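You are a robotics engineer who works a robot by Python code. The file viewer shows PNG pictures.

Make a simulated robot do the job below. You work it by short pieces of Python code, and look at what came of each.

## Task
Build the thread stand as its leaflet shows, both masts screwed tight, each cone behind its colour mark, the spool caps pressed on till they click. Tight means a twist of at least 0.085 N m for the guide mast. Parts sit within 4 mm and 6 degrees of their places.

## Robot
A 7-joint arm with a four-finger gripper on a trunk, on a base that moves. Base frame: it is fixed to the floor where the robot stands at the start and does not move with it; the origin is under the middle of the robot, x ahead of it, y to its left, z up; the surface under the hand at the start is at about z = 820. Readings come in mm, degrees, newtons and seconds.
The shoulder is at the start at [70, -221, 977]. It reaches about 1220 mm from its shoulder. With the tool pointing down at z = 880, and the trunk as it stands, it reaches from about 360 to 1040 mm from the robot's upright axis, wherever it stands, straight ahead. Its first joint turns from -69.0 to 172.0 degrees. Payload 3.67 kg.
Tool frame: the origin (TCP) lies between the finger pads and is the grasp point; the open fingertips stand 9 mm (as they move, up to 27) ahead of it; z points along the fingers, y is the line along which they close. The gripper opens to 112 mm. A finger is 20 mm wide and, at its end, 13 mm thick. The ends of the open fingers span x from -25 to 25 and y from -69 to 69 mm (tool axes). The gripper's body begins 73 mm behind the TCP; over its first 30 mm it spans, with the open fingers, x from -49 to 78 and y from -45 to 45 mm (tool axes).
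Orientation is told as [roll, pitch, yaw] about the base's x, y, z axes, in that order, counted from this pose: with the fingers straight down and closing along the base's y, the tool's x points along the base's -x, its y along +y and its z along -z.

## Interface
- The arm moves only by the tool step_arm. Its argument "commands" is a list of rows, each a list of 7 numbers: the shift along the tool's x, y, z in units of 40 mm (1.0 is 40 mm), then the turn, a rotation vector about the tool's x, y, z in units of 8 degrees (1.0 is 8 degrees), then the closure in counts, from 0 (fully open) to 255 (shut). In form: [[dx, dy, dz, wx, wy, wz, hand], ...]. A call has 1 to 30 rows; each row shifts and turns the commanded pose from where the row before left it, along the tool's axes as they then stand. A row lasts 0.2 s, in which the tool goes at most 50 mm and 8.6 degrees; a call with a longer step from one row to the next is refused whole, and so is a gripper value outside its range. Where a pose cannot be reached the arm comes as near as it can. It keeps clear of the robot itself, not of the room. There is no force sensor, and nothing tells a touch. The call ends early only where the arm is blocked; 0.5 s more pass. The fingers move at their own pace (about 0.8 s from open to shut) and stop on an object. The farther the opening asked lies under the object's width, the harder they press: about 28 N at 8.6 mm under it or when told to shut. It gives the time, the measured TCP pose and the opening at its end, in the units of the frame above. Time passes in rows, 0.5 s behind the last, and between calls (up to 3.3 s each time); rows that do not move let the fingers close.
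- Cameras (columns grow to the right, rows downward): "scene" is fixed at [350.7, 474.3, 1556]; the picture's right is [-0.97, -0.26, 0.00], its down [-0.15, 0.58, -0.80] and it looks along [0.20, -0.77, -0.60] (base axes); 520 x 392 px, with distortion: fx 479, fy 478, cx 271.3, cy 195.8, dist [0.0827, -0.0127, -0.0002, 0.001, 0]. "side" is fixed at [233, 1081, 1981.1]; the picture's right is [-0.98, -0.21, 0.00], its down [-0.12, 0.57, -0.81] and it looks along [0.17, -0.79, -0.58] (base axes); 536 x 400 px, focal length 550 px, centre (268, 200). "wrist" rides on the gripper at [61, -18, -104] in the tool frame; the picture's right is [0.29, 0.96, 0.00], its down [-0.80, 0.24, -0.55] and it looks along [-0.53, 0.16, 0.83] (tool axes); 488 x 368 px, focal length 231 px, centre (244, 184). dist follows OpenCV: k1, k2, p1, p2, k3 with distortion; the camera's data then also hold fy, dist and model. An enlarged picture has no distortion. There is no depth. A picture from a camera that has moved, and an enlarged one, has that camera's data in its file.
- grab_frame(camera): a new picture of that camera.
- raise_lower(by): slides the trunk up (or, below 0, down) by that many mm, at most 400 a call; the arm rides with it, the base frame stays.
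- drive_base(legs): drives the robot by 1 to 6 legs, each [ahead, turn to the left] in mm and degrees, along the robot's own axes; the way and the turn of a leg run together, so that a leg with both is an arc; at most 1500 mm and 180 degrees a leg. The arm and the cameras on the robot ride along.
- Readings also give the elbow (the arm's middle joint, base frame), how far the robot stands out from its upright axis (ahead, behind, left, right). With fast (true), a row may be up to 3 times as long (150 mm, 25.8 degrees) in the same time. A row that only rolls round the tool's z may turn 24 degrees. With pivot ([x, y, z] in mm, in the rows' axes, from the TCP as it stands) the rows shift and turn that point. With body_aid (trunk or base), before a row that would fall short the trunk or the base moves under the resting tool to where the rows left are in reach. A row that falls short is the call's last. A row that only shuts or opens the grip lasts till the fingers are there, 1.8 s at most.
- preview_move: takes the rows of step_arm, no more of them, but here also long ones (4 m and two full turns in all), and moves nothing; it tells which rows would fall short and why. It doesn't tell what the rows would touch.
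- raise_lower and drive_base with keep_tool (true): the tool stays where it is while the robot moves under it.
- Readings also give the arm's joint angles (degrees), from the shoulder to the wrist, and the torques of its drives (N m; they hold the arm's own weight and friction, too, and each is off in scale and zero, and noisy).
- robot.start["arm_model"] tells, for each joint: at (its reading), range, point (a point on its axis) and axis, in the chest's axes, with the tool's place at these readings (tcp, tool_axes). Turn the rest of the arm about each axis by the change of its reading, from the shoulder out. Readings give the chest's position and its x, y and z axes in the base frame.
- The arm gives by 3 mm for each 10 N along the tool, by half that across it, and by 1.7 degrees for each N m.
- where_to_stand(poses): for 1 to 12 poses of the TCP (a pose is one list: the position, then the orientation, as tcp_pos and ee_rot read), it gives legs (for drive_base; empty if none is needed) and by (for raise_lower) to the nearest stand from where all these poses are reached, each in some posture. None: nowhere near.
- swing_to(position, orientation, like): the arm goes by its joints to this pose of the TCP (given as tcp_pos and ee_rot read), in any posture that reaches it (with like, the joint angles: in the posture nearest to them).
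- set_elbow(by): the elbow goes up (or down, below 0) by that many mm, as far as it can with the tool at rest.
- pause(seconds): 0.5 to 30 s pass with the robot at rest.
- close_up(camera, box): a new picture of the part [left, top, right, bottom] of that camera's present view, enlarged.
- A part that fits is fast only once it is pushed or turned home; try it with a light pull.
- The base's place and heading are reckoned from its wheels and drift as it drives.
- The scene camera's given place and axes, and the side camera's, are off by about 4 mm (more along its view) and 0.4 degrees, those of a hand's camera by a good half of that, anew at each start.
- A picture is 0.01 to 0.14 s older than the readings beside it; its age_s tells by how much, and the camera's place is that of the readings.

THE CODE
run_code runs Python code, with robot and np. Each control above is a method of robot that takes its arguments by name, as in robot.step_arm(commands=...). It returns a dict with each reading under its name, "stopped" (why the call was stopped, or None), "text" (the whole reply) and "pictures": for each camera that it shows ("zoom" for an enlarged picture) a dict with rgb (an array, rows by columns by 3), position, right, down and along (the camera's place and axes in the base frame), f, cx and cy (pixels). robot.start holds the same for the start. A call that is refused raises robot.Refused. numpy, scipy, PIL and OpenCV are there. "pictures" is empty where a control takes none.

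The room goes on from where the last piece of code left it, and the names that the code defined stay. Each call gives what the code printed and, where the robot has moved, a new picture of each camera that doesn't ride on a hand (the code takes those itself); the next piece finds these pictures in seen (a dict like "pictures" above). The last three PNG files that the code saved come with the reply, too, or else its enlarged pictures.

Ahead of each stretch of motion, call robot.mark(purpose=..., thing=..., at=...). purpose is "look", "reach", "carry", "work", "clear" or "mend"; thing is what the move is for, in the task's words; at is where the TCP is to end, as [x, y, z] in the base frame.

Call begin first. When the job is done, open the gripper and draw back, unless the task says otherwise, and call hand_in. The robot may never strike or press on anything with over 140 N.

Request:
begin()

```text
The code runs in /workdir/runs/start0.
time: 0.0
tcp_pos: [425.5, -596.8, 1082.9]
ee_rot: [0.0, 0.0, 0.0]
opening: 112.0
joint angles: [169.6, -3.3, -53.7, 113.1, 11.6, -63.8, -58.2]
joint torques: [21.4, -15.76, -2.73, -16.86, -0.09, 0.0, 0.23]
elbow: [185.0, -220.1, 1481.5]
trunk travel left (down, up): [-425.0, 415.0]
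robot x, y, heading: [0.3, -0.7, 0.2]
stands out: [490.0, 280.0, 300.0, 676.0]
chest position: [-0.3, 0.3, 978.3]
chest axes: [[1.0, 0.0, -0.0001], [0.0, 1.0, 0.0004], [0.0001, -0.0004, 1.0]]
at 0 s; pictures: scene, side
```

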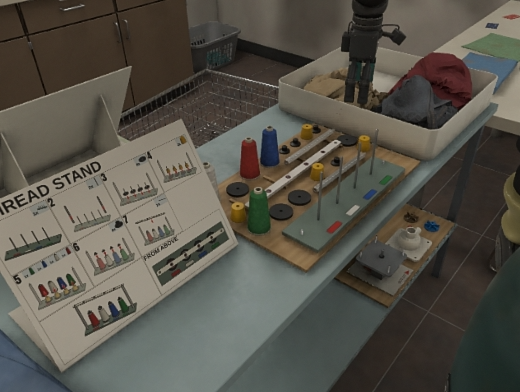

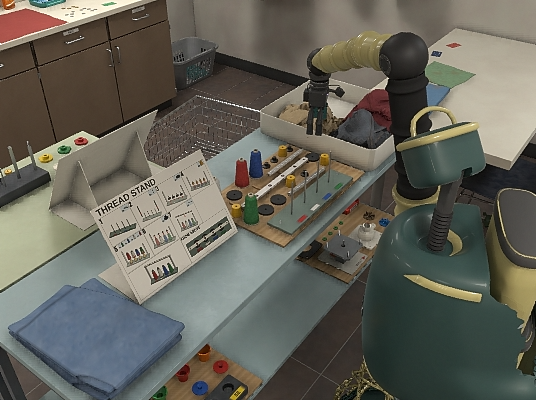

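```python
print(robot.start.keys()); print(robot.start['text']); print(robot.start['arm_model'])
from PIL import Image
def sv(p,name,scale=1):
    im=Image.fromarray(p['rgb'])
    if scale!=1: im=im.resize((int(im.width*scale),int(im.height*scale)),Image.LANCZOS)
    im.save(name)
r=robot.close_up(camera='scene',box=[0,120,250,380]); print(r['text']); p=r['pictures']['zoom']; print(p['rgb'].shape,{k:v for k,v in p.items() if k!='rgb'}); sv(p,'a.png',2)
r=robot.close_up(camera='scene',box=[210,110,430,275]);p=r['pictures']['zoom']; sv(p,'b.png',2)
r=robot.grab_frame(camera='wrist'); p=r['pictures']['wrist']; sv(p,'c.png',2);print({k:v for k,v in p.items() if k!='rgb'})
```

```text
dict_keys(['stopped', 'text', 'time', 'tcp_pos', 'ee_rot', 'opening', 'joint angles', 'joint torques', 'elbow', 'trunk travel left (down, up)', 'robot x, y, heading', 'stands out', 'chest position', 'chest axes', 'pictures', 'arm_model'])
time: 0.0
tcp_pos: [425.5, -596.8, 1082.9]
ee_rot: [0.0, 0.0, 0.0]
opening: 112.0
joint angles: [169.6, -3.3, -53.7, 113.1, 11.6, -63.8, -58.2]
joint torques: [21.4, -15.76, -2.73, -16.86, -0.09, 0.0, 0.23]
elbow: [185.0, -220.1, 1481.5]
trunk travel left (down, up): [-425.0, 415.0]
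robot x, y, heading: [0.3, -0.7, 0.2]
stands out: [490.0, 280.0, 300.0, 676.0]
chest position: [-0.3, 0.3, 978.3]
chest axes: [[1.0, 0.0, -0.0001], [0.0, 1.0, 0.0004], [0.0001, -0.0004, 1.0]]
{'at': [169.6, -3.29, -53.71, 113.11, 11.55, -63.75, -58.23], 'range': [[-66.0, 170.0], [-23.0, 147.0], [-147.0, 147.0], [2.0, 144.0], [-164.0, 164.0], [-115.0, 115.0], [-172.0, 172.0]], 'point': [[69.9, -135.8, 0.1], [69.9, -221.1, 0.2], [98.0, -212.1, 153.4], [185.2, -220.5, 508.6], [272.3, -347.2, 472.9], [426.4, -596.2, 328.8], [426.5, -596.3, 273.8]], 'axis': [[0.0, -1.0, 0.0004], [0.9836, -0.0001, -0.1805], [0.1802, 0.0578, 0.9819], [0.7867, 0.5908, -0.1791], [0.4723, -0.7629, -0.4415], [-0.8504, -0.5262, -0.0006], [0.0009, -0.0004, -1.0]], 'slides': [False, False, False, False, False, False, False], 'tcp': [426.6, -596.3, 107.3], 'tool_axes': [[-1.0, 0.0005, -0.0009], [0.0005, 1.0, -0.0004], [0.0009, -0.0004, -1.0]]}
1.52 times; it has an f, cx and cy of its own
(392, 520, 3) {'position': array([ 350.7,  474.3, 1556. ]), 'right': array([-0.9668, -0.2554,  0.    ]), 'down': array([-0.1536,  0.5812, -0.7991]), 'along': array([ 0.2041, -0.7726, -0.6012]), 'f': 726.2, 'cx': 402.6, 'cy': 114.9, 'age_s': 0.082}
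{'position': array([ 366.8, -614.9, 1187.9]), 'right': array([-2.870e-01,  9.579e-01,  1.000e-04]), 'down': array([0.7963, 0.2385, 0.5559]), 'along': array([ 0.5325,  0.1596, -0.8313]), 'f': 230.7, 'cx': 244.0, 'cy': 184.0, 'age_s': 0.037}
at 0 s; pictures: a.png, b.png, c.png
```

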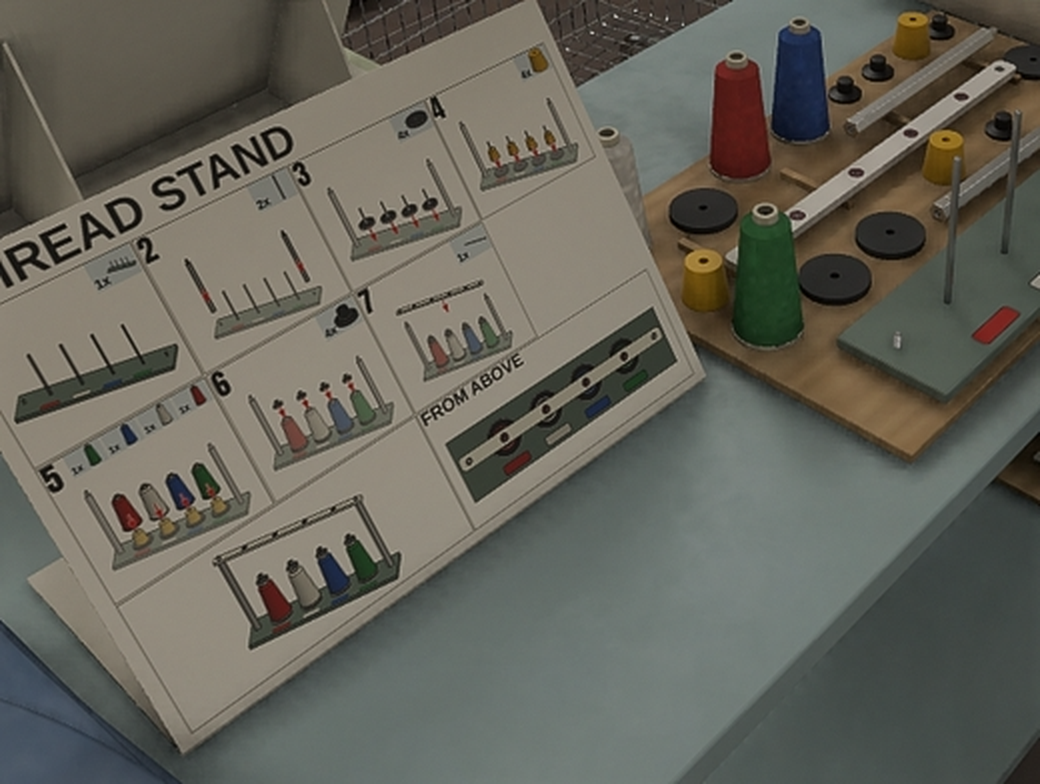

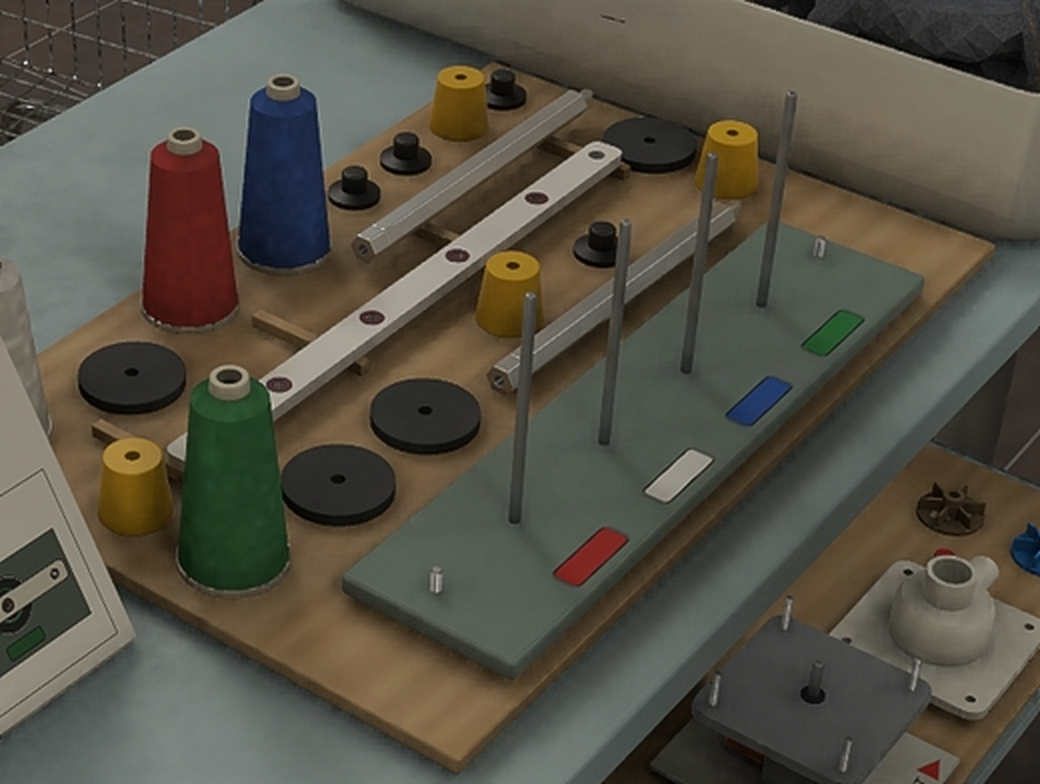

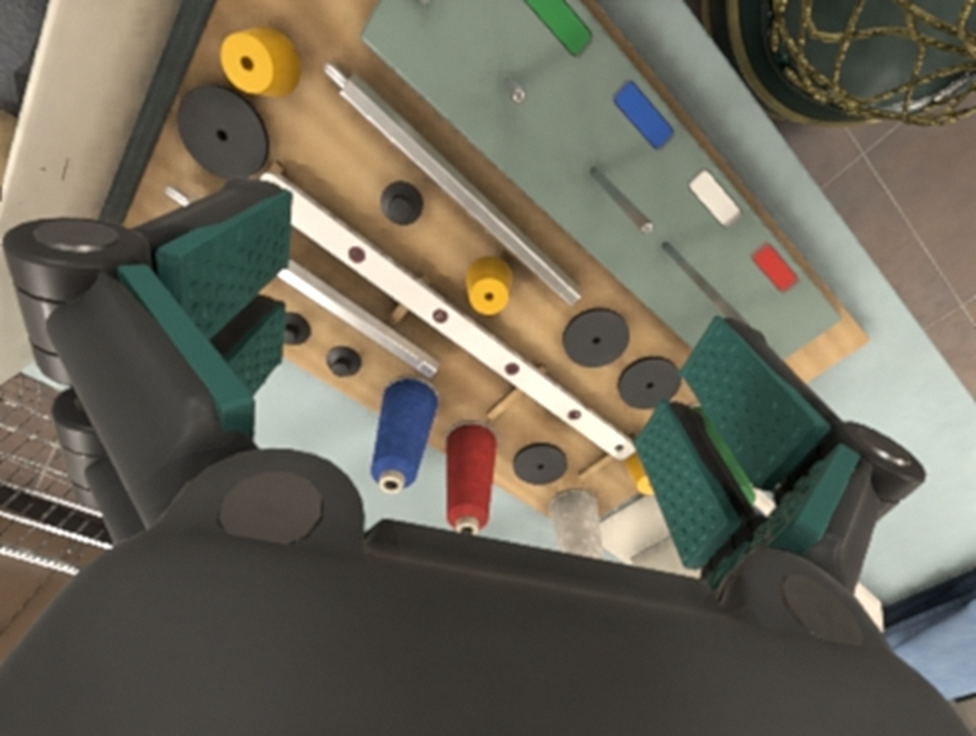

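```python
def zoom(cam,box,name=None,scale=2):
    r=robot.close_up(camera=cam,box=list(box)); p=r['pictures']['zoom']
    if name: sv(p,name,scale)
    return p
zoom('scene',[0,185,125,280],'a.png');zoom('scene',[100,135,225,230],'b.png');zoom('scene',[20,250,145,345],'c.png')
```

```text
at 0 s; pictures: a.png, b.png, c.png
```

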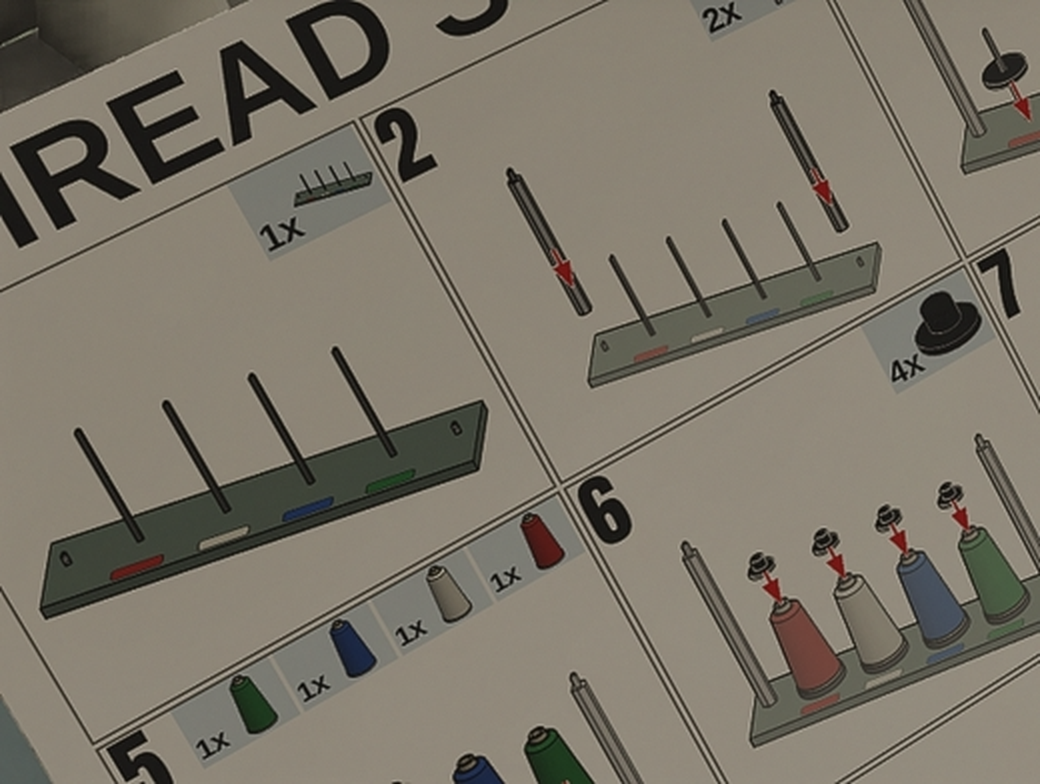

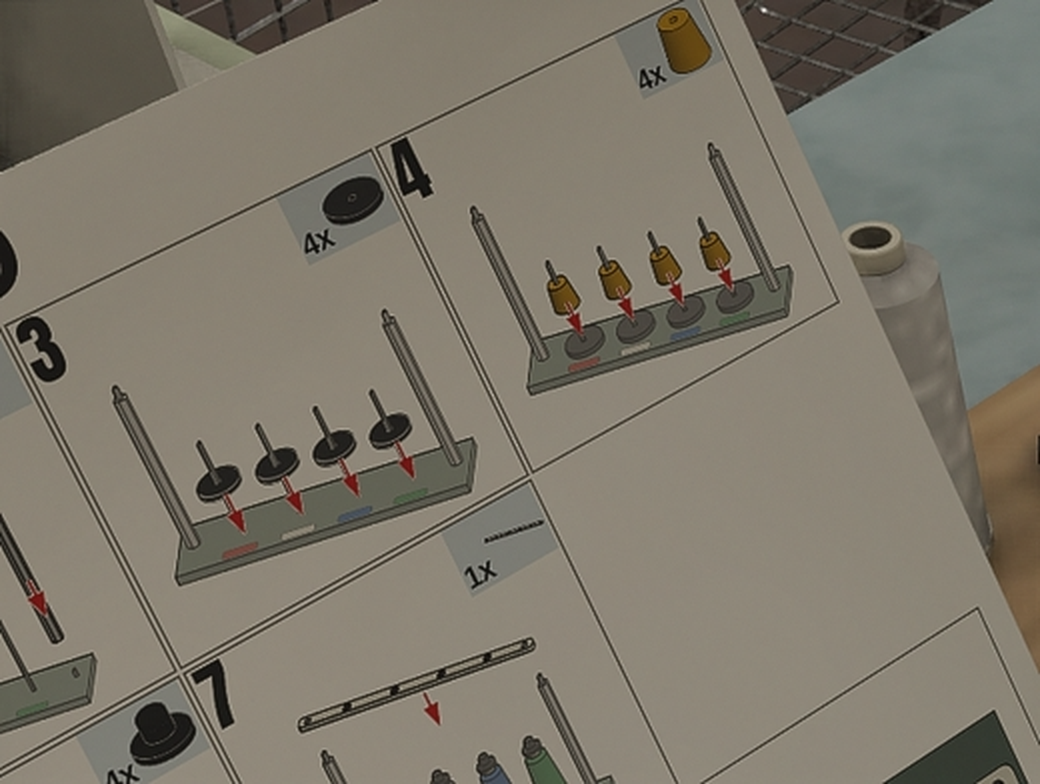

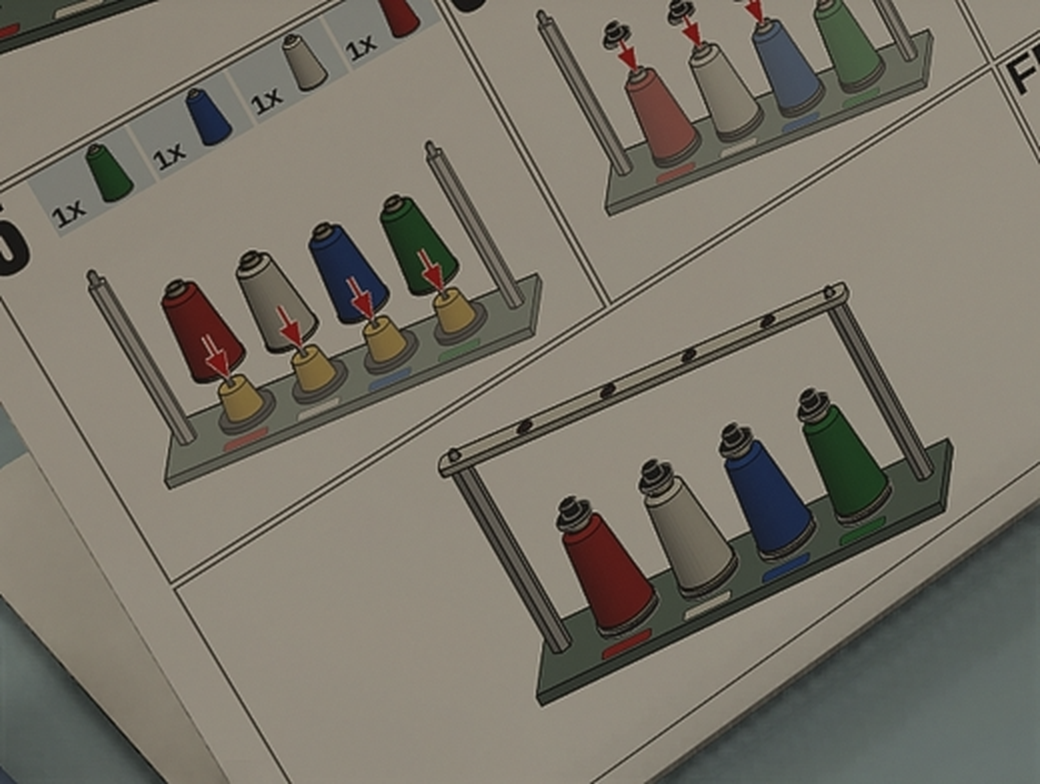

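```python
zoom('scene',[125,205,235,290],'a.png');zoom('scene',[75,215,175,290],'b.png');zoom('side',[210,130,370,250],'c.png')
```

```text
at 0 s; pictures: a.png, b.png, c.png
```

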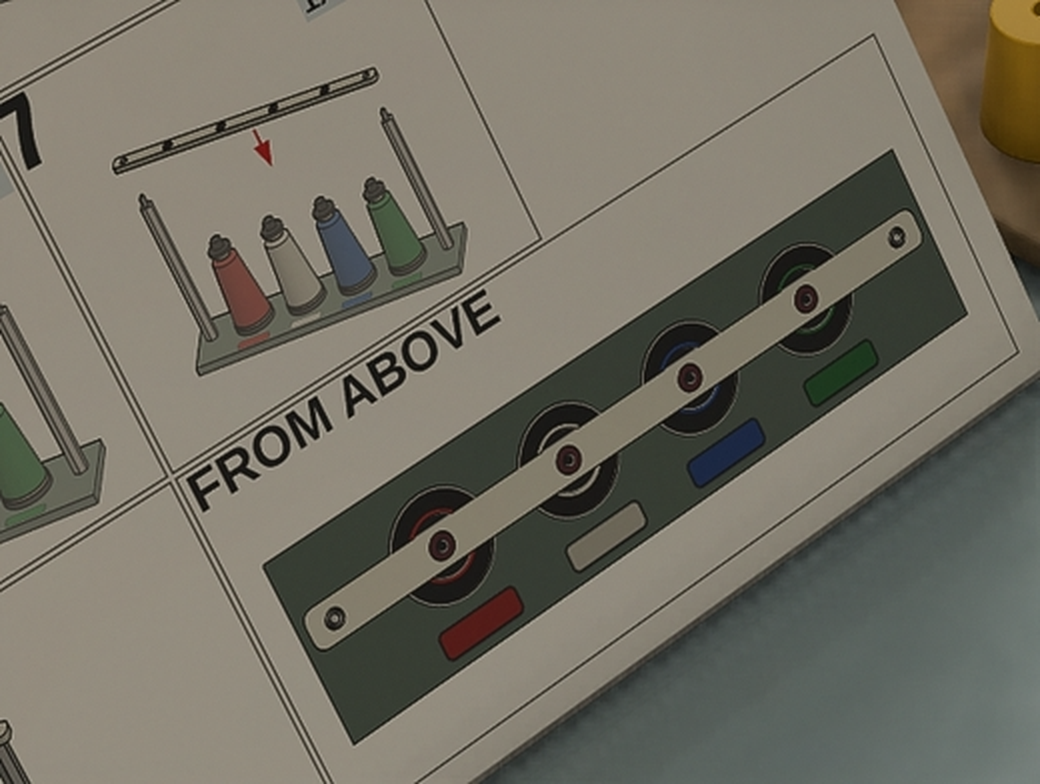

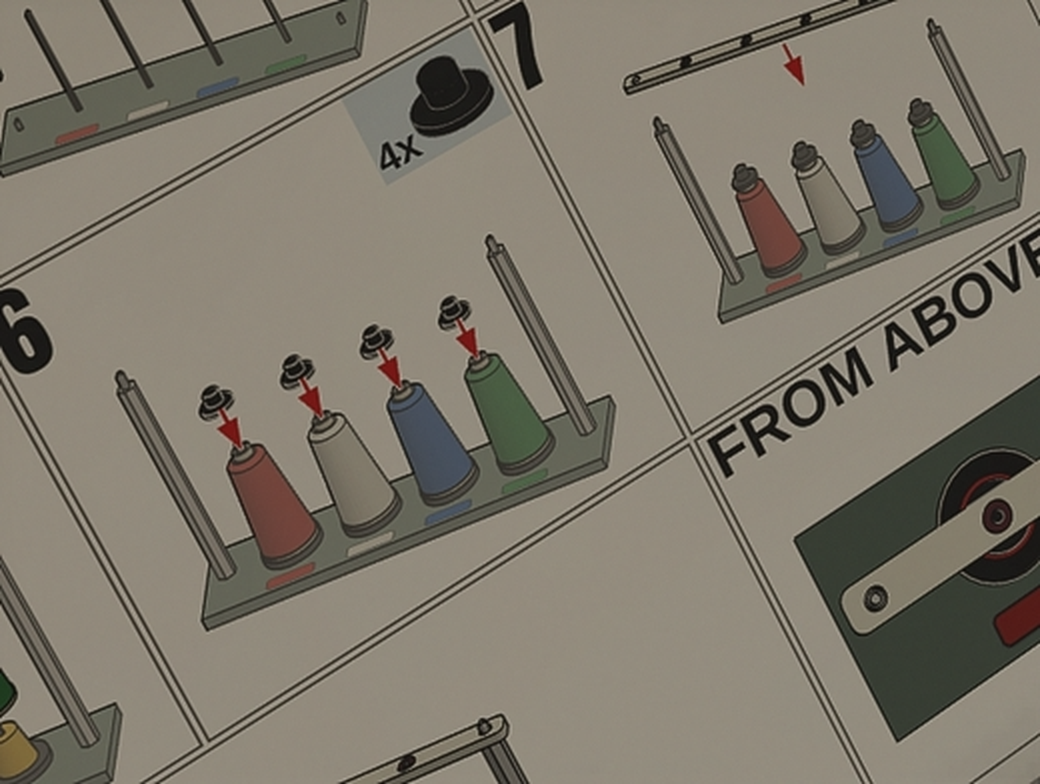

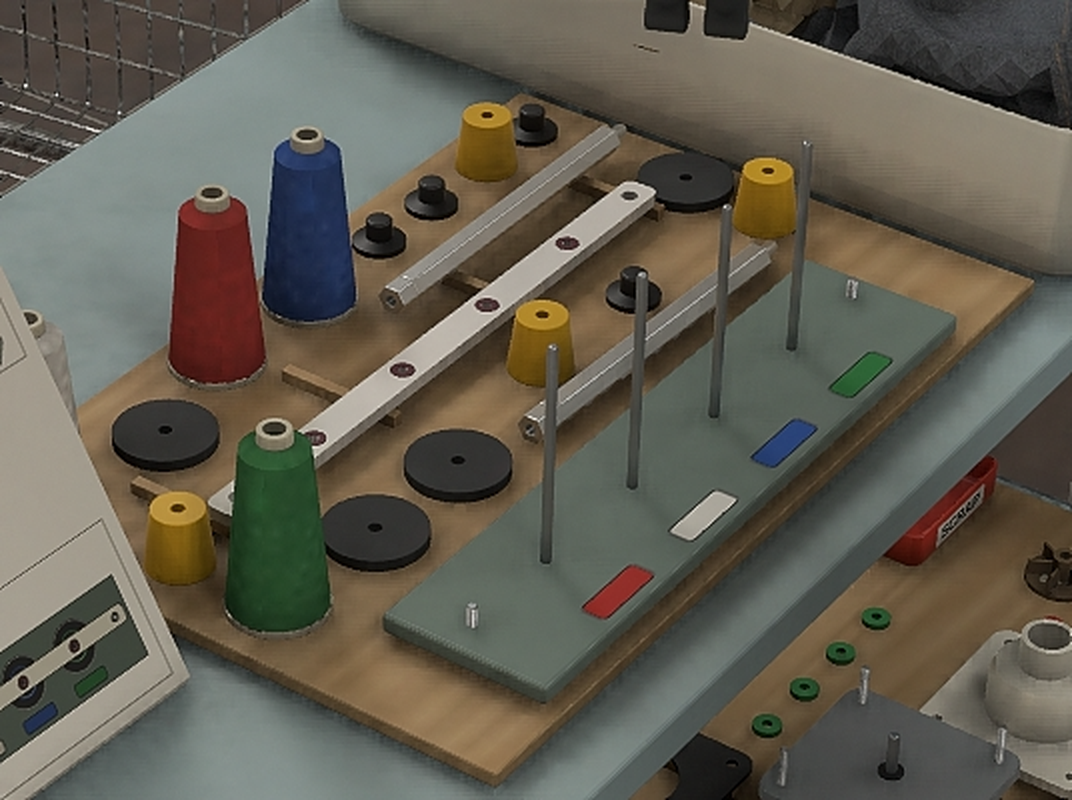

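```python
import cv2, pickle
from scipy.spatial.transform import Rotation as Rot
from scipy.optimize import least_squares
P={}
P['w1']=zoom('wrist',[70,0,250,135],'a.png')
P['w2']=zoom('wrist',[220,0,440,165],'b.png')
P['w3']=zoom('wrist',[130,125,350,290],'c.png')
for k in P: print(k,P[k]['rgb'].shape,{a:b for a,b in P[k].items() if a!='rgb'})
```

```text
w1 (368, 488, 3) {'position': array([ 366.8, -614.9, 1187.9]), 'right': array([-2.870e-01,  9.579e-01,  1.000e-04]), 'down': array([0.7963, 0.2385, 0.5559]), 'along': array([ 0.5325,  0.1596, -0.8313]), 'f': 625.5, 'cx': 471.7, 'cy': 498.8, 'age_s': 0.037}
w2 (368, 488, 3) {'position': array([ 366.8, -614.9, 1187.9]), 'right': array([-2.870e-01,  9.579e-01,  1.000e-04]), 'down': array([0.7963, 0.2385, 0.5559]), 'along': array([ 0.5325,  0.1596, -0.8313]), 'f': 511.7, 'cx': 53.2, 'cy': 408.1, 'age_s': 0.037}
w3 (368, 488, 3) {'position': array([ 366.8, -614.9, 1187.9]), 'right': array([-2.870e-01,  9.579e-01,  1.000e-04]), 'down': array([0.7963, 0.2385, 0.5559]), 'along': array([ 0.5325,  0.1596, -0.8313]), 'f': 511.7, 'cx': 252.9, 'cy': 131.9, 'age_s': 0.037}
at 0 s; pictures: a.png, b.png, c.png
```

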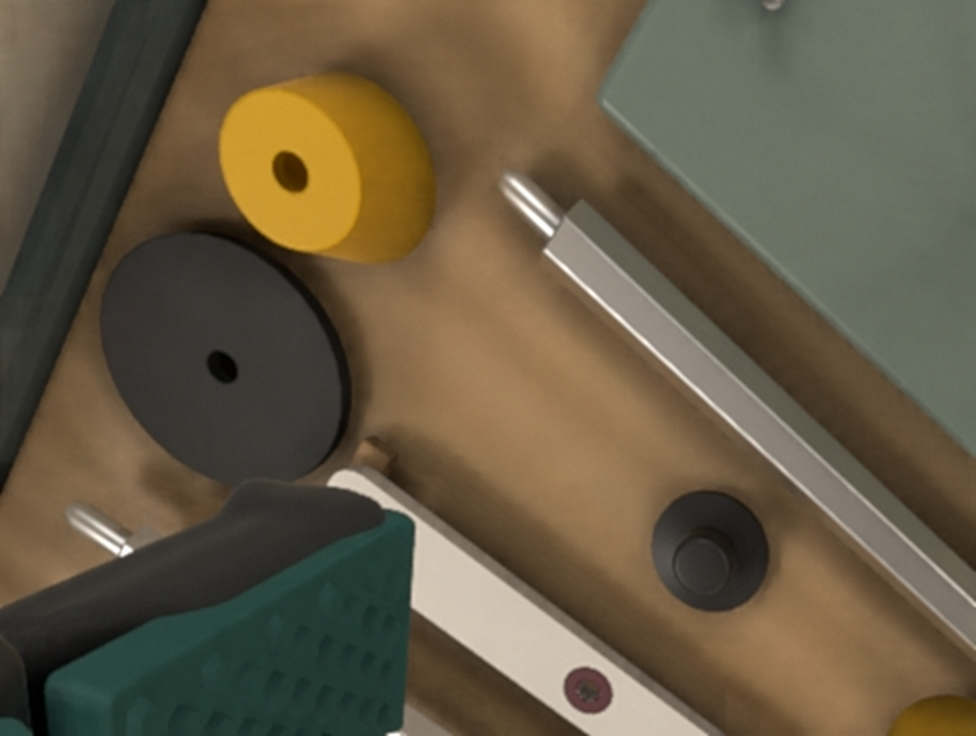

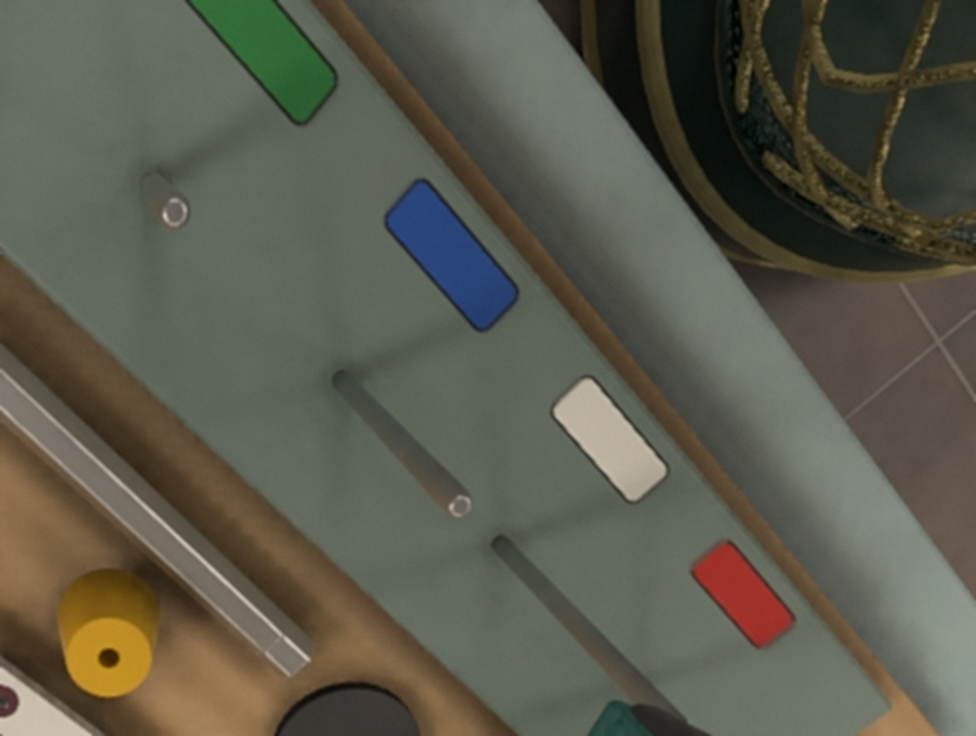

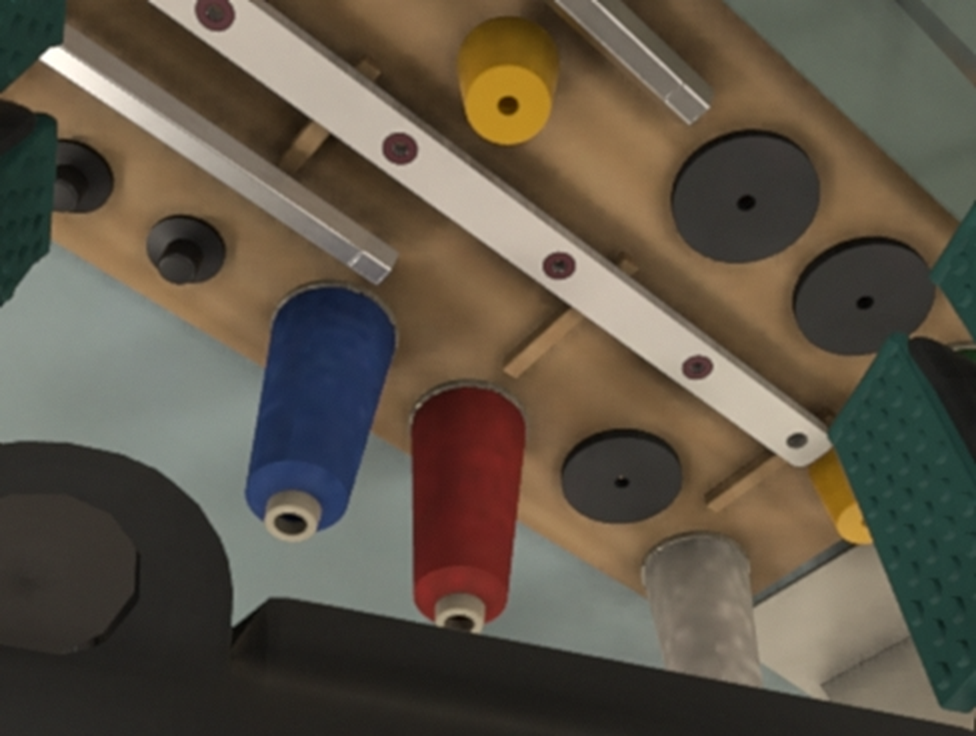

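```python
P['s1']=zoom('scene',[270,170,356,235],'a.png')
P['s2']=zoom('scene',[315,118,401,183],'b.png')
P['s3']=zoom('scene',[265,120,351,185],'c.png')
for k in ['s1','s2','s3']: print(k,P[k]['rgb'].shape,{a:b for a,b in P[k].items() if a!='rgb'})
```

```text
s1 (392, 520, 3) {'position': array([ 350.7,  474.3, 1556. ]), 'right': array([-0.9668, -0.2554,  0.    ]), 'down': array([-0.1536,  0.5812, -0.7991]), 'along': array([ 0.2041, -0.7726, -0.6012]), 'f': 2881.7, 'cx': 9.9, 'cy': 155.3, 'age_s': 0.082}
s2 (392, 520, 3) {'position': array([ 350.7,  474.3, 1556. ]), 'right': array([-0.9668, -0.2554,  0.    ]), 'down': array([-0.1536,  0.5812, -0.7991]), 'along': array([ 0.2041, -0.7726, -0.6012]), 'f': 2885.4, 'cx': -259.1, 'cy': 468.1, 'age_s': 0.082}
s3 (392, 520, 3) {'position': array([ 350.7,  474.3, 1556. ]), 'right': array([-0.9668, -0.2554,  0.    ]), 'down': array([-0.1536,  0.5812, -0.7991]), 'along': array([ 0.2041, -0.7726, -0.6012]), 'f': 2885.4, 'cx': 39.6, 'cy': 456.7, 'age_s': 0.082}
at 0 s; pictures: a.png, b.png, c.png
```

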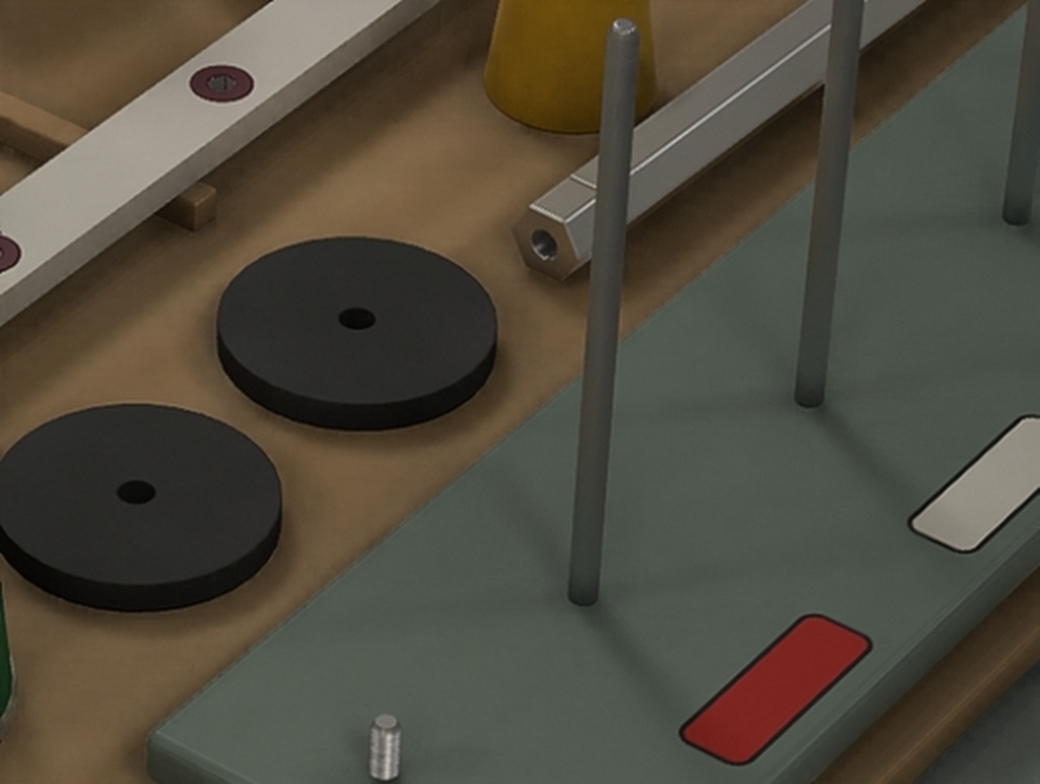

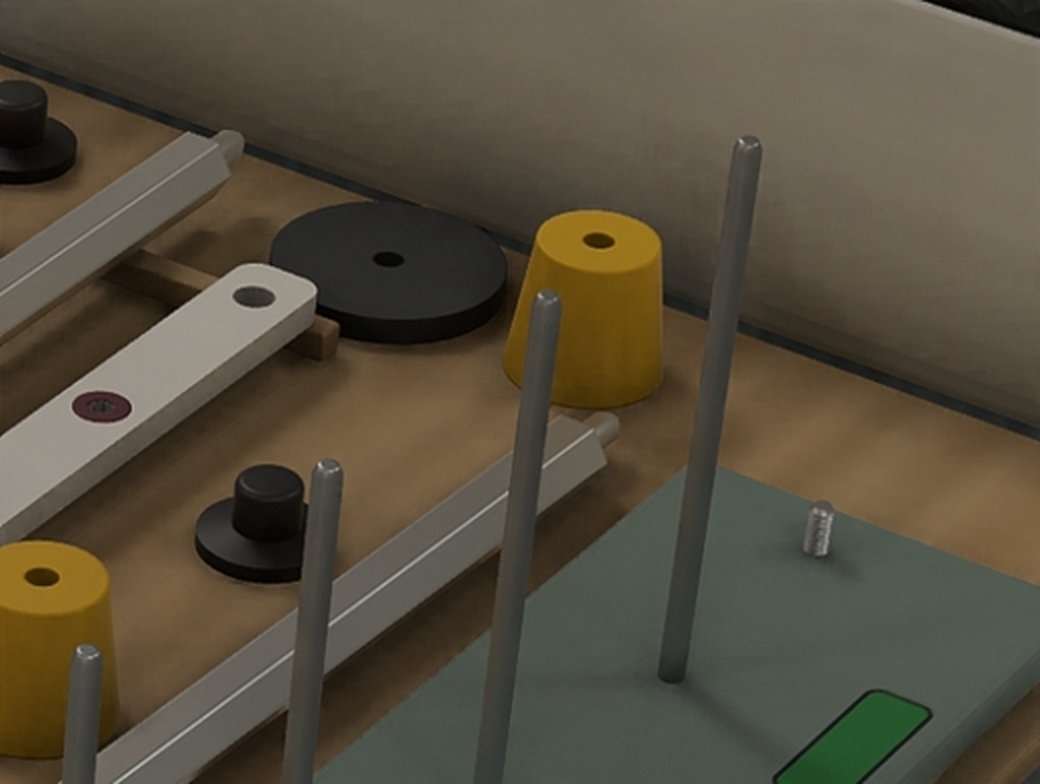

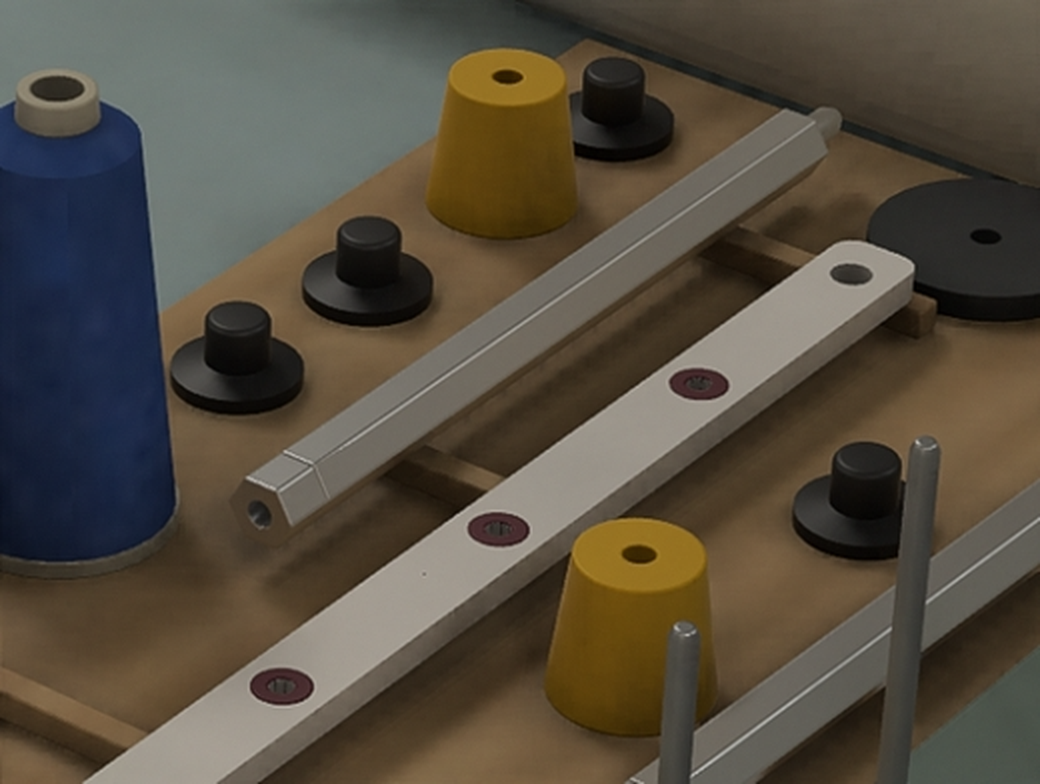

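```python
P['s4']=zoom('scene',[195,150,305,240],'a.png')
P['d1']=zoom('side',[262,170,351,236],'b.png')
P['d2']=zoom('side',[250,138,339,204],'c.png')
```

```text
at 0 s; pictures: a.png, b.png, c.png
```

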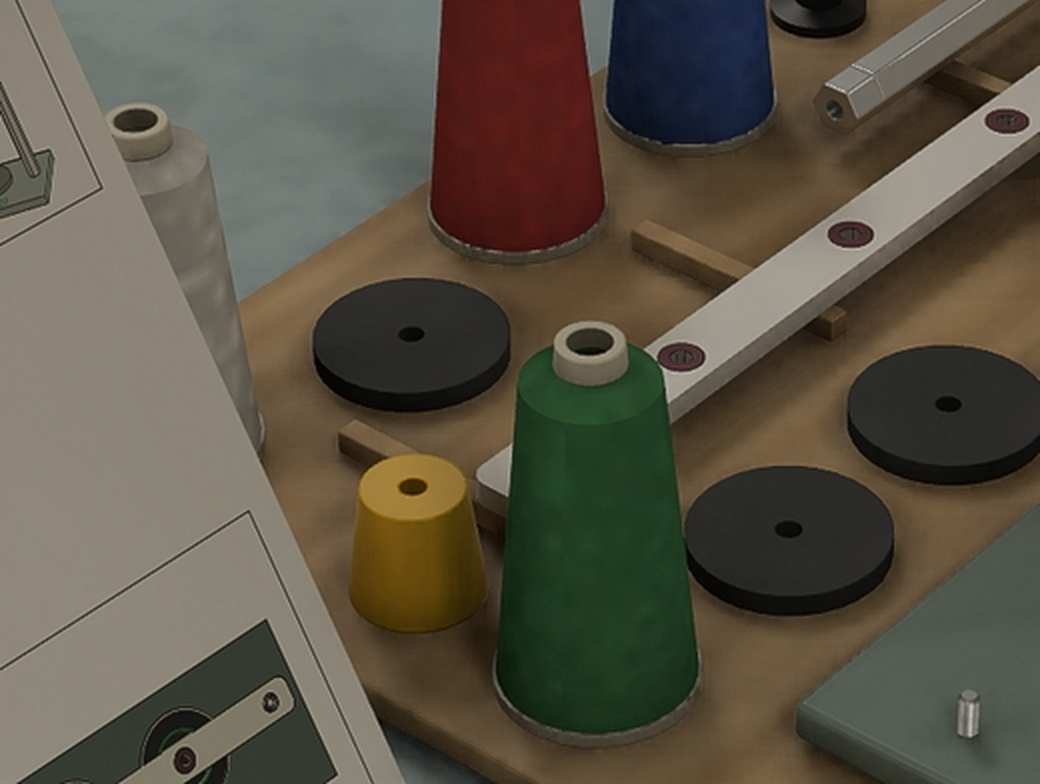

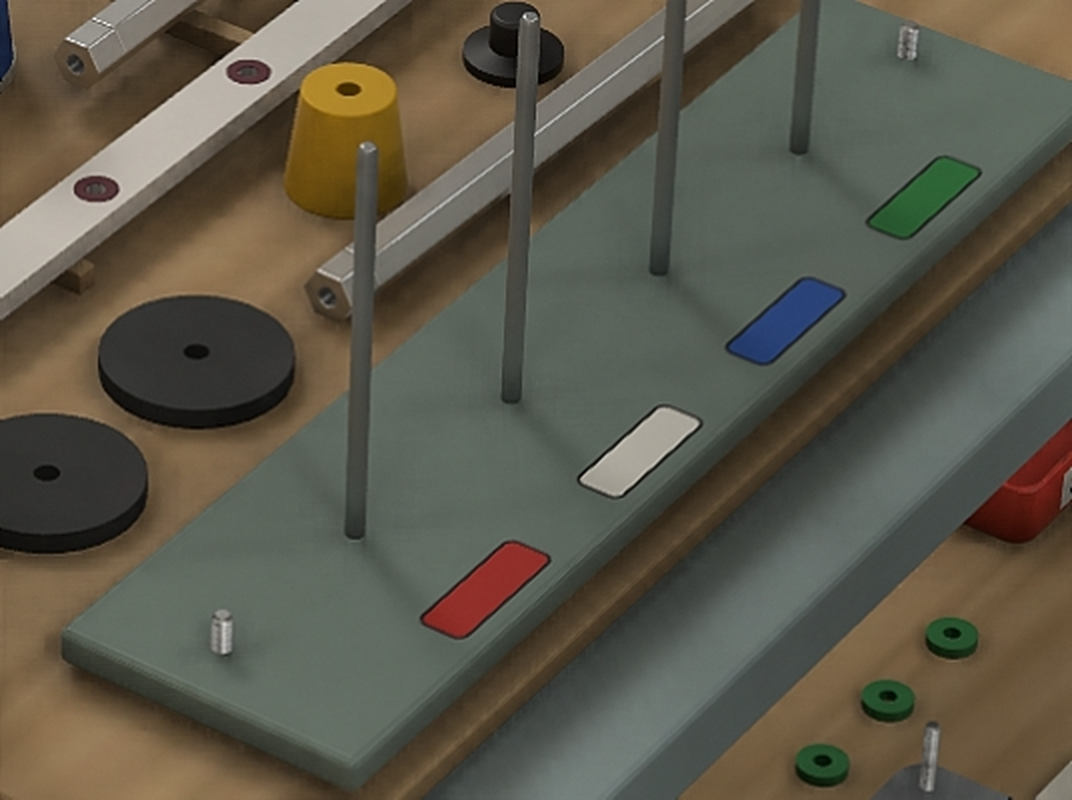

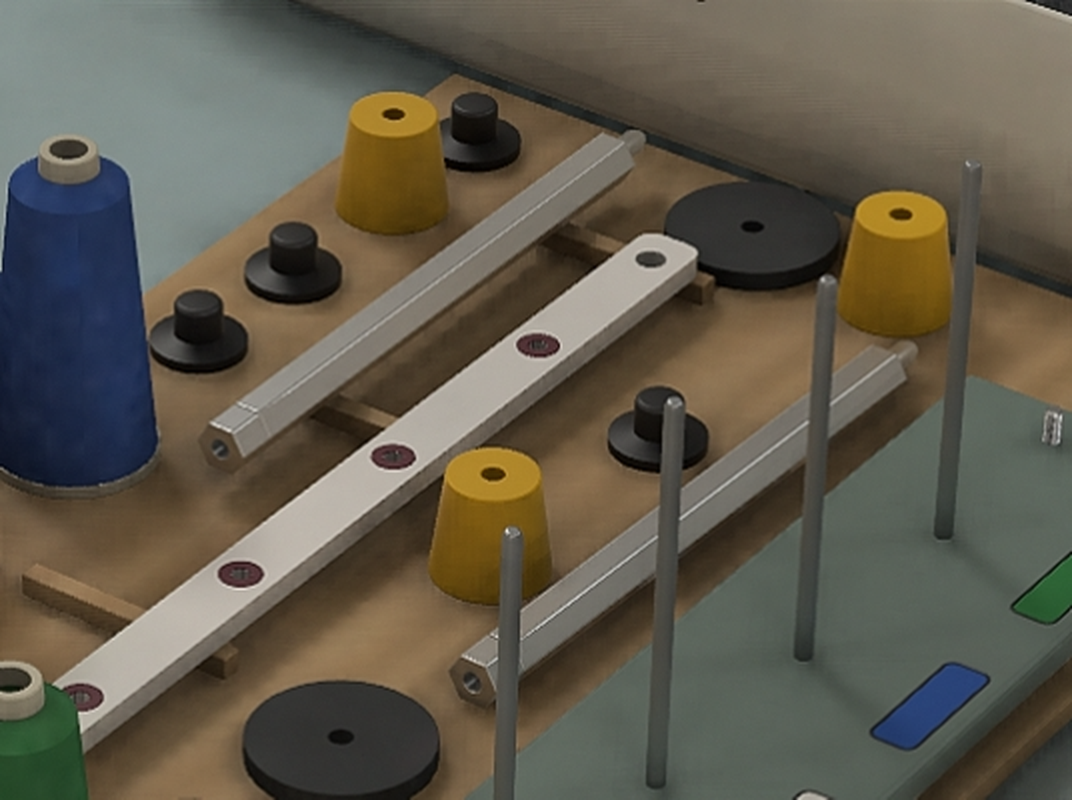

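```python
np.set_printoptions(precision=2,suppress=True,linewidth=150)
R0=np.diag([-1.,1,-1])
def Rtool(rpy): return Rot.from_euler('xyz',rpy,degrees=True).as_matrix()@R0
def rpy_of(R): return Rot.from_matrix(R@R0.T).as_euler('xyz',degrees=True)
for k in P:
    P[k]['cam']={'w':'wrist','s':'scene','d':'side'}[k[0]]
def camR(p):
    M=np.stack([p['right'],p['down'],p['along']],1); u,s,vt=np.linalg.svd(M); return u@vt
COR={'wrist':np.zeros(6),'scene':np.zeros(6),'side':np.zeros(6)}
def campose(p,cor=None):
    c=(cor or COR)[p['cam']]; R=camR(p)
    return np.array(p['position'])+R@c[:3], R@Rot.from_rotvec(np.radians(c[3:6])).as_matrix()
def proj(p,X,cor=None):
    o,R=campose(p,cor); q=(np.asarray(X,float)-o)@R
    return 2*np.stack([p['f']*q[...,0]/q[...,2]+p['cx'],p['f']*q[...,1]/q[...,2]+p['cy']],-1)
def ray(p,uv):
    o,R=campose(p); d=R@np.array([(uv[0]/2-p['cx'])/p['f'],(uv[1]/2-p['cy'])/p['f'],1]); return o,d/np.linalg.norm(d)
def onz(p,uv,z):
    o,d=ray(p,uv); return o+d*(z-o[2])/d[2]
def tri(obs):
    A=np.zeros((3,3));b=np.zeros(3)
    for p,uv in obs:
        o,d=ray(p,uv); M=np.eye(3)-np.outer(d,d); A+=M;b+=M@o
    return np.linalg.solve(A,b)
OBS={
's1':dict(disc2=(357,318),disc1=(136,492),pRt=(623,25),pRb=(583,596),pWb=(809,399),pBb=(1016,217),sRt=(385,721),mNh=(543,243),e2=(222,83),mR=(776,690)),
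's2':dict(disc4=(388,259),yB=(598,240),bh2=(254,296),e4=(101,407),cN=(269,480),yC=(42,576),pGt=(748,142),pGb=(672,676),pBt=(547,296),pWt=(328,465),pRt=(87,650),sGt=(821,507)),
's3':dict(blue=(57,88),yD=(507,76),c3=(614,70),c2=(369,229),c1=(238,315),mFh=(260,515),bh2=(851,273),e4=(698,384),e3=(498,529),e2=(282,686),yC=(638,553),cN=(866,457),disc4=(985,236)),
's4':dict(white=(136,120),green=(590,341),disc3=(411,334),yA=(413,486),disc1=(788,529),disc2=(948,404),e1=(681,357),e2=(850,234),e3=(1006,121),mFh=(834,109),sRt=(968,695)),
'd1':dict(mFh=(75,64),e3=(248,72),e2=(96,188),yC=(349,89),pRt=(367,146),pWt=(529,17),pRb=(355,533),pWb=(511,397),pBb=(659,269),pGb=(799,148),sRt=(221,614),sGt=(908,26),mR=(485,589),mW=(640,451),mB=(786,321),mG=(924,197),mNh=(327,296),disc2=(196,352),disc1=(47,472)),
'd2':dict(blue=(68,149),yD=(393,114),c3=(474,103),c2=(293,233),c1=(198,301),mFh=(220,449),bh2=(650,259),e4=(538,345),e3=(393,457),e2=(240,574),disc4=(752,227),yB=(901,214),yC=(492,474),pGt=(973,164),pBt=(827,280),pWt=(674,401),pRt=(512,531),mNh=(472,684),disc2=(341,737),mB=(931,705)),
'w1':dict(yB=(290,171),disc4=(222,367),cN=(701,565),e4=(588,690)),
'w2':dict(pGt=(174,211),pGb=(153,184),pBt=(460,505),pBb=(342,380),pWb=(500,544),mB=(451,255),mW=(610,439),mR=(743,594),yC=(108,657)),
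'w3':dict(yC=(508,104),e4=(215,12),e3=(400,148),e2=(559,265),e1=(697,367),bh1=(797,440),disc2=(746,202),disc1=(865,302),disc3=(622,482),blue=(292,521),c1=(178,267)),
}
def bundle(OBS,extra=None,verbose=True):
    names=sorted({n for k in OBS for n in OBS[k]})
    good=[]
    X0={}
    for n in names:
        ob=[(P[k],OBS[k][n]) for k in OBS if n in OBS[k]]
        if len({tuple(np.round(p['position'])) for p,_ in ob})>=2: good.append(n); X0[n]=tri(ob)
    cams=['wrist','scene','side']
    def unpack(x): return {c:x[6*i:6*i+6] for i,c in enumerate(cams)},{n:x[18+3*i:21+3*i] for i,n in enumerate(good)}
    def res(x):
        cor,X=unpack(x); r=[]
        for k in OBS:
            ns=[n for n in OBS[k] if n in X]
            if ns: r+=list(((proj(P[k],[X[n] for n in ns],cor)-np.array([OBS[k][n] for n in ns]))/P[k].get('sig',1.2)).ravel())
        r+=list(cor['wrist']/np.array([1.5,1.5,2,.2,.2,.2]))+list(cor['scene']/np.array([3,3,5,.3,.3,.3]))+list(cor['side']/np.array([3,3,5,.3,.3,.3]))
        if extra: r+=extra(X)
        return np.array(r)
    x0=np.concatenate([COR[c] for c in cams]+[X0[n] for n in good])
    s=least_squares(res,x0,loss='soft_l1',f_scale=2)
    cor,X=unpack(s.x)
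    if verbose:
        print(cor,'rms',np.sqrt(np.mean(s.fun**2)))
        for n in good: print(n,X[n],[ (k,round(float(np.linalg.norm(proj(P[k],X[n],cor)-OBS[k][n])),1)) for k in OBS if n in OBS[k]])
    return cor,X
def extra(X):
    r=[]
    for grp in [['disc1','disc2','disc3','disc4'],['pRt','pWt','pBt','pGt'],['pRb','pWb','pBb','pGb','mR','mW','mB','mG'],['yB','yC','yD'],['c1','c2','c3','cN'],['sRt','sGt']]:
        z=np.array([X[n][2] for n in grp if n in X]); r+=list((z-z.mean())/0.2)
    for c in 'RWBG': r+=list((X['p'+c+'t'][:2]-X['p'+c+'b'][:2])/0.2)
    return r
cor,X=bundle(OBS,extra); COR.update(cor)
```

```text
{'wrist': array([-0.19,  0.22, -1.8 ,  0.17, -0.27, -0.17]), 'scene': array([-1.16,  1.85,  4.71,  0.32, -0.24, -0.02]), 'side': array([-0.12,  1.61, -0.22, -0.28,  0.04, -0.08])} rms 0.4299886024537112
bh2 [ 486.05 -734.34  850.08] [('s2', 0.3), ('s3', 0.2), ('d2', 0.2)]
blue [ 648.86 -610.02  942.59] [('s3', 0.5), ('d2', 0.7), ('w3', 1.1)]
c1 [ 623.23 -677.71  849.98] [('s3', 0.8), ('d2', 0.9), ('w3', 2.0)]
c2 [ 602.29 -725.51  849.95] [('s3', 0.3), ('d2', 0.4)]
c3 [ 559.96 -820.01  849.95] [('s3', 0.2), ('d2', 0.3)]
cN [ 469.83 -653.42  849.92] [('s2', 0.3), ('s3', 0.8), ('w1', 1.4)]
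disc1 [ 564.03 -400.57  839.34] [('s1', 0.4), ('s4', 0.3), ('d1', 1.0), ('w3', 0.5)]
disc2 [ 533.92 -468.18  839.31] [('s1', 0.4), ('s4', 0.2), ('d1', 0.5), ('d2', 0.2), ('w3', 0.3)]
disc3 [ 693.22 -461.36  839.31] [('s4', 0.2), ('w3', 0.4)]
disc4 [ 459.14 -779.37  839.21] [('s2', 0.6), ('s3', 0.3), ('d2', 0.8), ('w1', 1.0)]
e1 [ 610.47 -458.52  848.49] [('s4', 0.4), ('w3', 0.6)]
e2 [ 577.87 -531.56  848.58] [('s1', 0.3), ('s3', 0.7), ('s4', 0.4), ('d1', 0.4), ('d2', 0.6), ('w3', 0.3)]
e3 [ 545.42 -604.61  848.42] [('s3', 0.4), ('s4', 0.4), ('d1', 0.5), ('d2', 0.3), ('w3', 0.4)]
e4 [ 512.95 -677.77  848.37] [('s2', 0.6), ('s3', 0.3), ('d2', 0.8), ('w1', 0.6), ('w3', 0.4)]
mB [ 365.53 -511.46  846.58] [('d1', 1.1), ('d2', 0.6), ('w2', 0.5)]
mFh [ 601.32 -609.31  840.33] [('s3', 0.9), ('s4', 1.3), ('d1', 0.4), ('d2', 0.4)]
mNh [ 504.56 -522.56  825.82] [('s1', 0.2), ('d1', 1.1), ('d2', 1.4)]
mR [ 430.83 -364.71  846.52] [('s1', 1.1), ('d1', 0.9), ('w2', 0.9)]
mW [ 398.06 -438.19  846.6 ] [('d1', 0.4), ('w2', 0.4)]
pBb [ 406.16 -528.48  846.71] [('s1', 0.1), ('d1', 1.5), ('w2', 1.1)]
pBt [ 406.17 -528.49  978.19] [('s2', 0.5), ('d2', 0.6), ('w2', 0.3)]
pGb [ 373.53 -601.49  846.68] [('s2', 0.7), ('d1', 1.2), ('w2', 1.5)]
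pGt [ 373.58 -601.57  978.12] [('s2', 1.0), ('d2', 0.7), ('w2', 0.8)]
pRb [ 471.06 -382.53  846.56] [('s1', 0.4), ('d1', 0.5)]
pRt [ 471.14 -382.56  978.26] [('s1', 0.9), ('s2', 0.8), ('d1', 0.8), ('d2', 0.1)]
pWb [ 438.62 -455.47  846.64] [('s1', 0.8), ('d1', 1.1), ('w2', 1.6)]
pWt [ 438.62 -455.48  978.24] [('s2', 0.6), ('d1', 1.1), ('d2', 0.6)]
sGt [ 347.5  -657.63  859.74] [('s2', 0.5), ('d1', 0.8)]
sRt [ 497.35 -321.56  859.74] [('s1', 0.3), ('s4', 0.2), ('d1', 0.2)]
yB [ 407.81 -751.56  867.31] [('s2', 0.7), ('d2', 0.3), ('w1', 0.4)]
yC [ 508.69 -573.83  867.39] [('s2', 0.8), ('s3', 0.9), ('d1', 1.0), ('d2', 0.9), ('w2', 0.2), ('w3', 0.6)]
yD [ 579.74 -778.07  867.35] [('s3', 0.2), ('d2', 0.3)]
at 0 s; pictures: none, as the robot has not moved
```

```python
def Z(key,cam,box,name=None,scale=2):
    p=zoom(cam,box,name,scale); p['cam']=cam; P[key]=p; return p
C0=(X['pRt']+X['pWt']+X['pBt']+X['pGt'])/4; C0[2]=0
U=X['pRt']-X['pGt'];U[2]=0;print(np.linalg.norm(U));U/=np.linalg.norm(U);V=np.array([U[1],-U[0],0]);EZ=np.array([0,0,1.])
def uv(x): x=np.asarray(x)-C0; return np.array([x@U,x@V,x[2]])
def W(u,v,z): return C0+u*U+v*V+z*EZ
print(C0,U,np.degrees(np.arctan2(U[1],U[0])))
X['yA']=onz(P['s4'],(413,486),867.35);X['green']=onz(P['s4'],(590,341),942.6);X['white']=onz(P['s4'],(136,120),942.6);X['bh1']=onz(P['w3'],(797,440),848.4)
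X['red']=onz(P['w3'],(460,620),942.6)
for n in X: print(n,uv(X[n]))
Z('w4','wrist',[135,15,216,76],'a.png');Z('w5','wrist',[240,110,321,171],'b.png');Z('w6','wrist',[160,140,241,201],'c.png')
```

```text
239.75327290279878
[ 422.38 -492.03    0.  ] [0.41 0.91 0.  ] 65.98918205955557
bh2 [-195.44  156.77  850.08]
blue [-15.63 254.9  942.59]
c1 [-87.89 259.03 849.98]
c2 [-140.07  259.36  849.95]
c3 [-243.62  259.14  849.95]
cN [-128.12  109.02  849.92]
disc1 [141.18  92.18 839.34]
disc2 [ 67.17  92.18 839.31]
disc3 [138.22 234.93 839.31]
disc4 [-247.52  150.5   839.21]
e1 [107.14 158.19 848.49]
e2 [ 27.16 158.12 848.58]
e3 [-52.77 158.21 848.42]
e4 [-132.82  158.32  848.37]
mB [-40.89 -44.02 846.58]
mFh [-34.32 211.18 840.33]
mNh [  5.55  87.49 825.82]
mR [119.74 -44.09 846.52]
mW [ 39.28 -44.12 846.6 ]
pBb [-39.9    0.02 846.71]
pBt [-39.91   0.03 978.19]
pGb [-119.86   -0.08  846.68]
pGt [-119.92   -0.    978.12]
pRb [119.83  -0.08 846.56]
pRt [119.84  -0.   978.26]
pWb [ 40.    -0.04 846.64]
pWt [ 39.99  -0.03 978.24]
sGt [-181.74   -1.01  859.74]
sRt [186.22  -0.88 859.74]
yB [-243.     92.3   867.31]
yC [-39.6  112.13 867.39]
yD [-197.26  260.14  867.35]
yA [217.63 160.35 867.35]
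green [215.88  97.86 942.6 ]
white [215.   258.93 942.6 ]
bh1 [172.3  158.25 848.4 ]
red [ 62.45 257.62 942.6 ]
at 0 s; pictures: a.png, b.png, c.png
```

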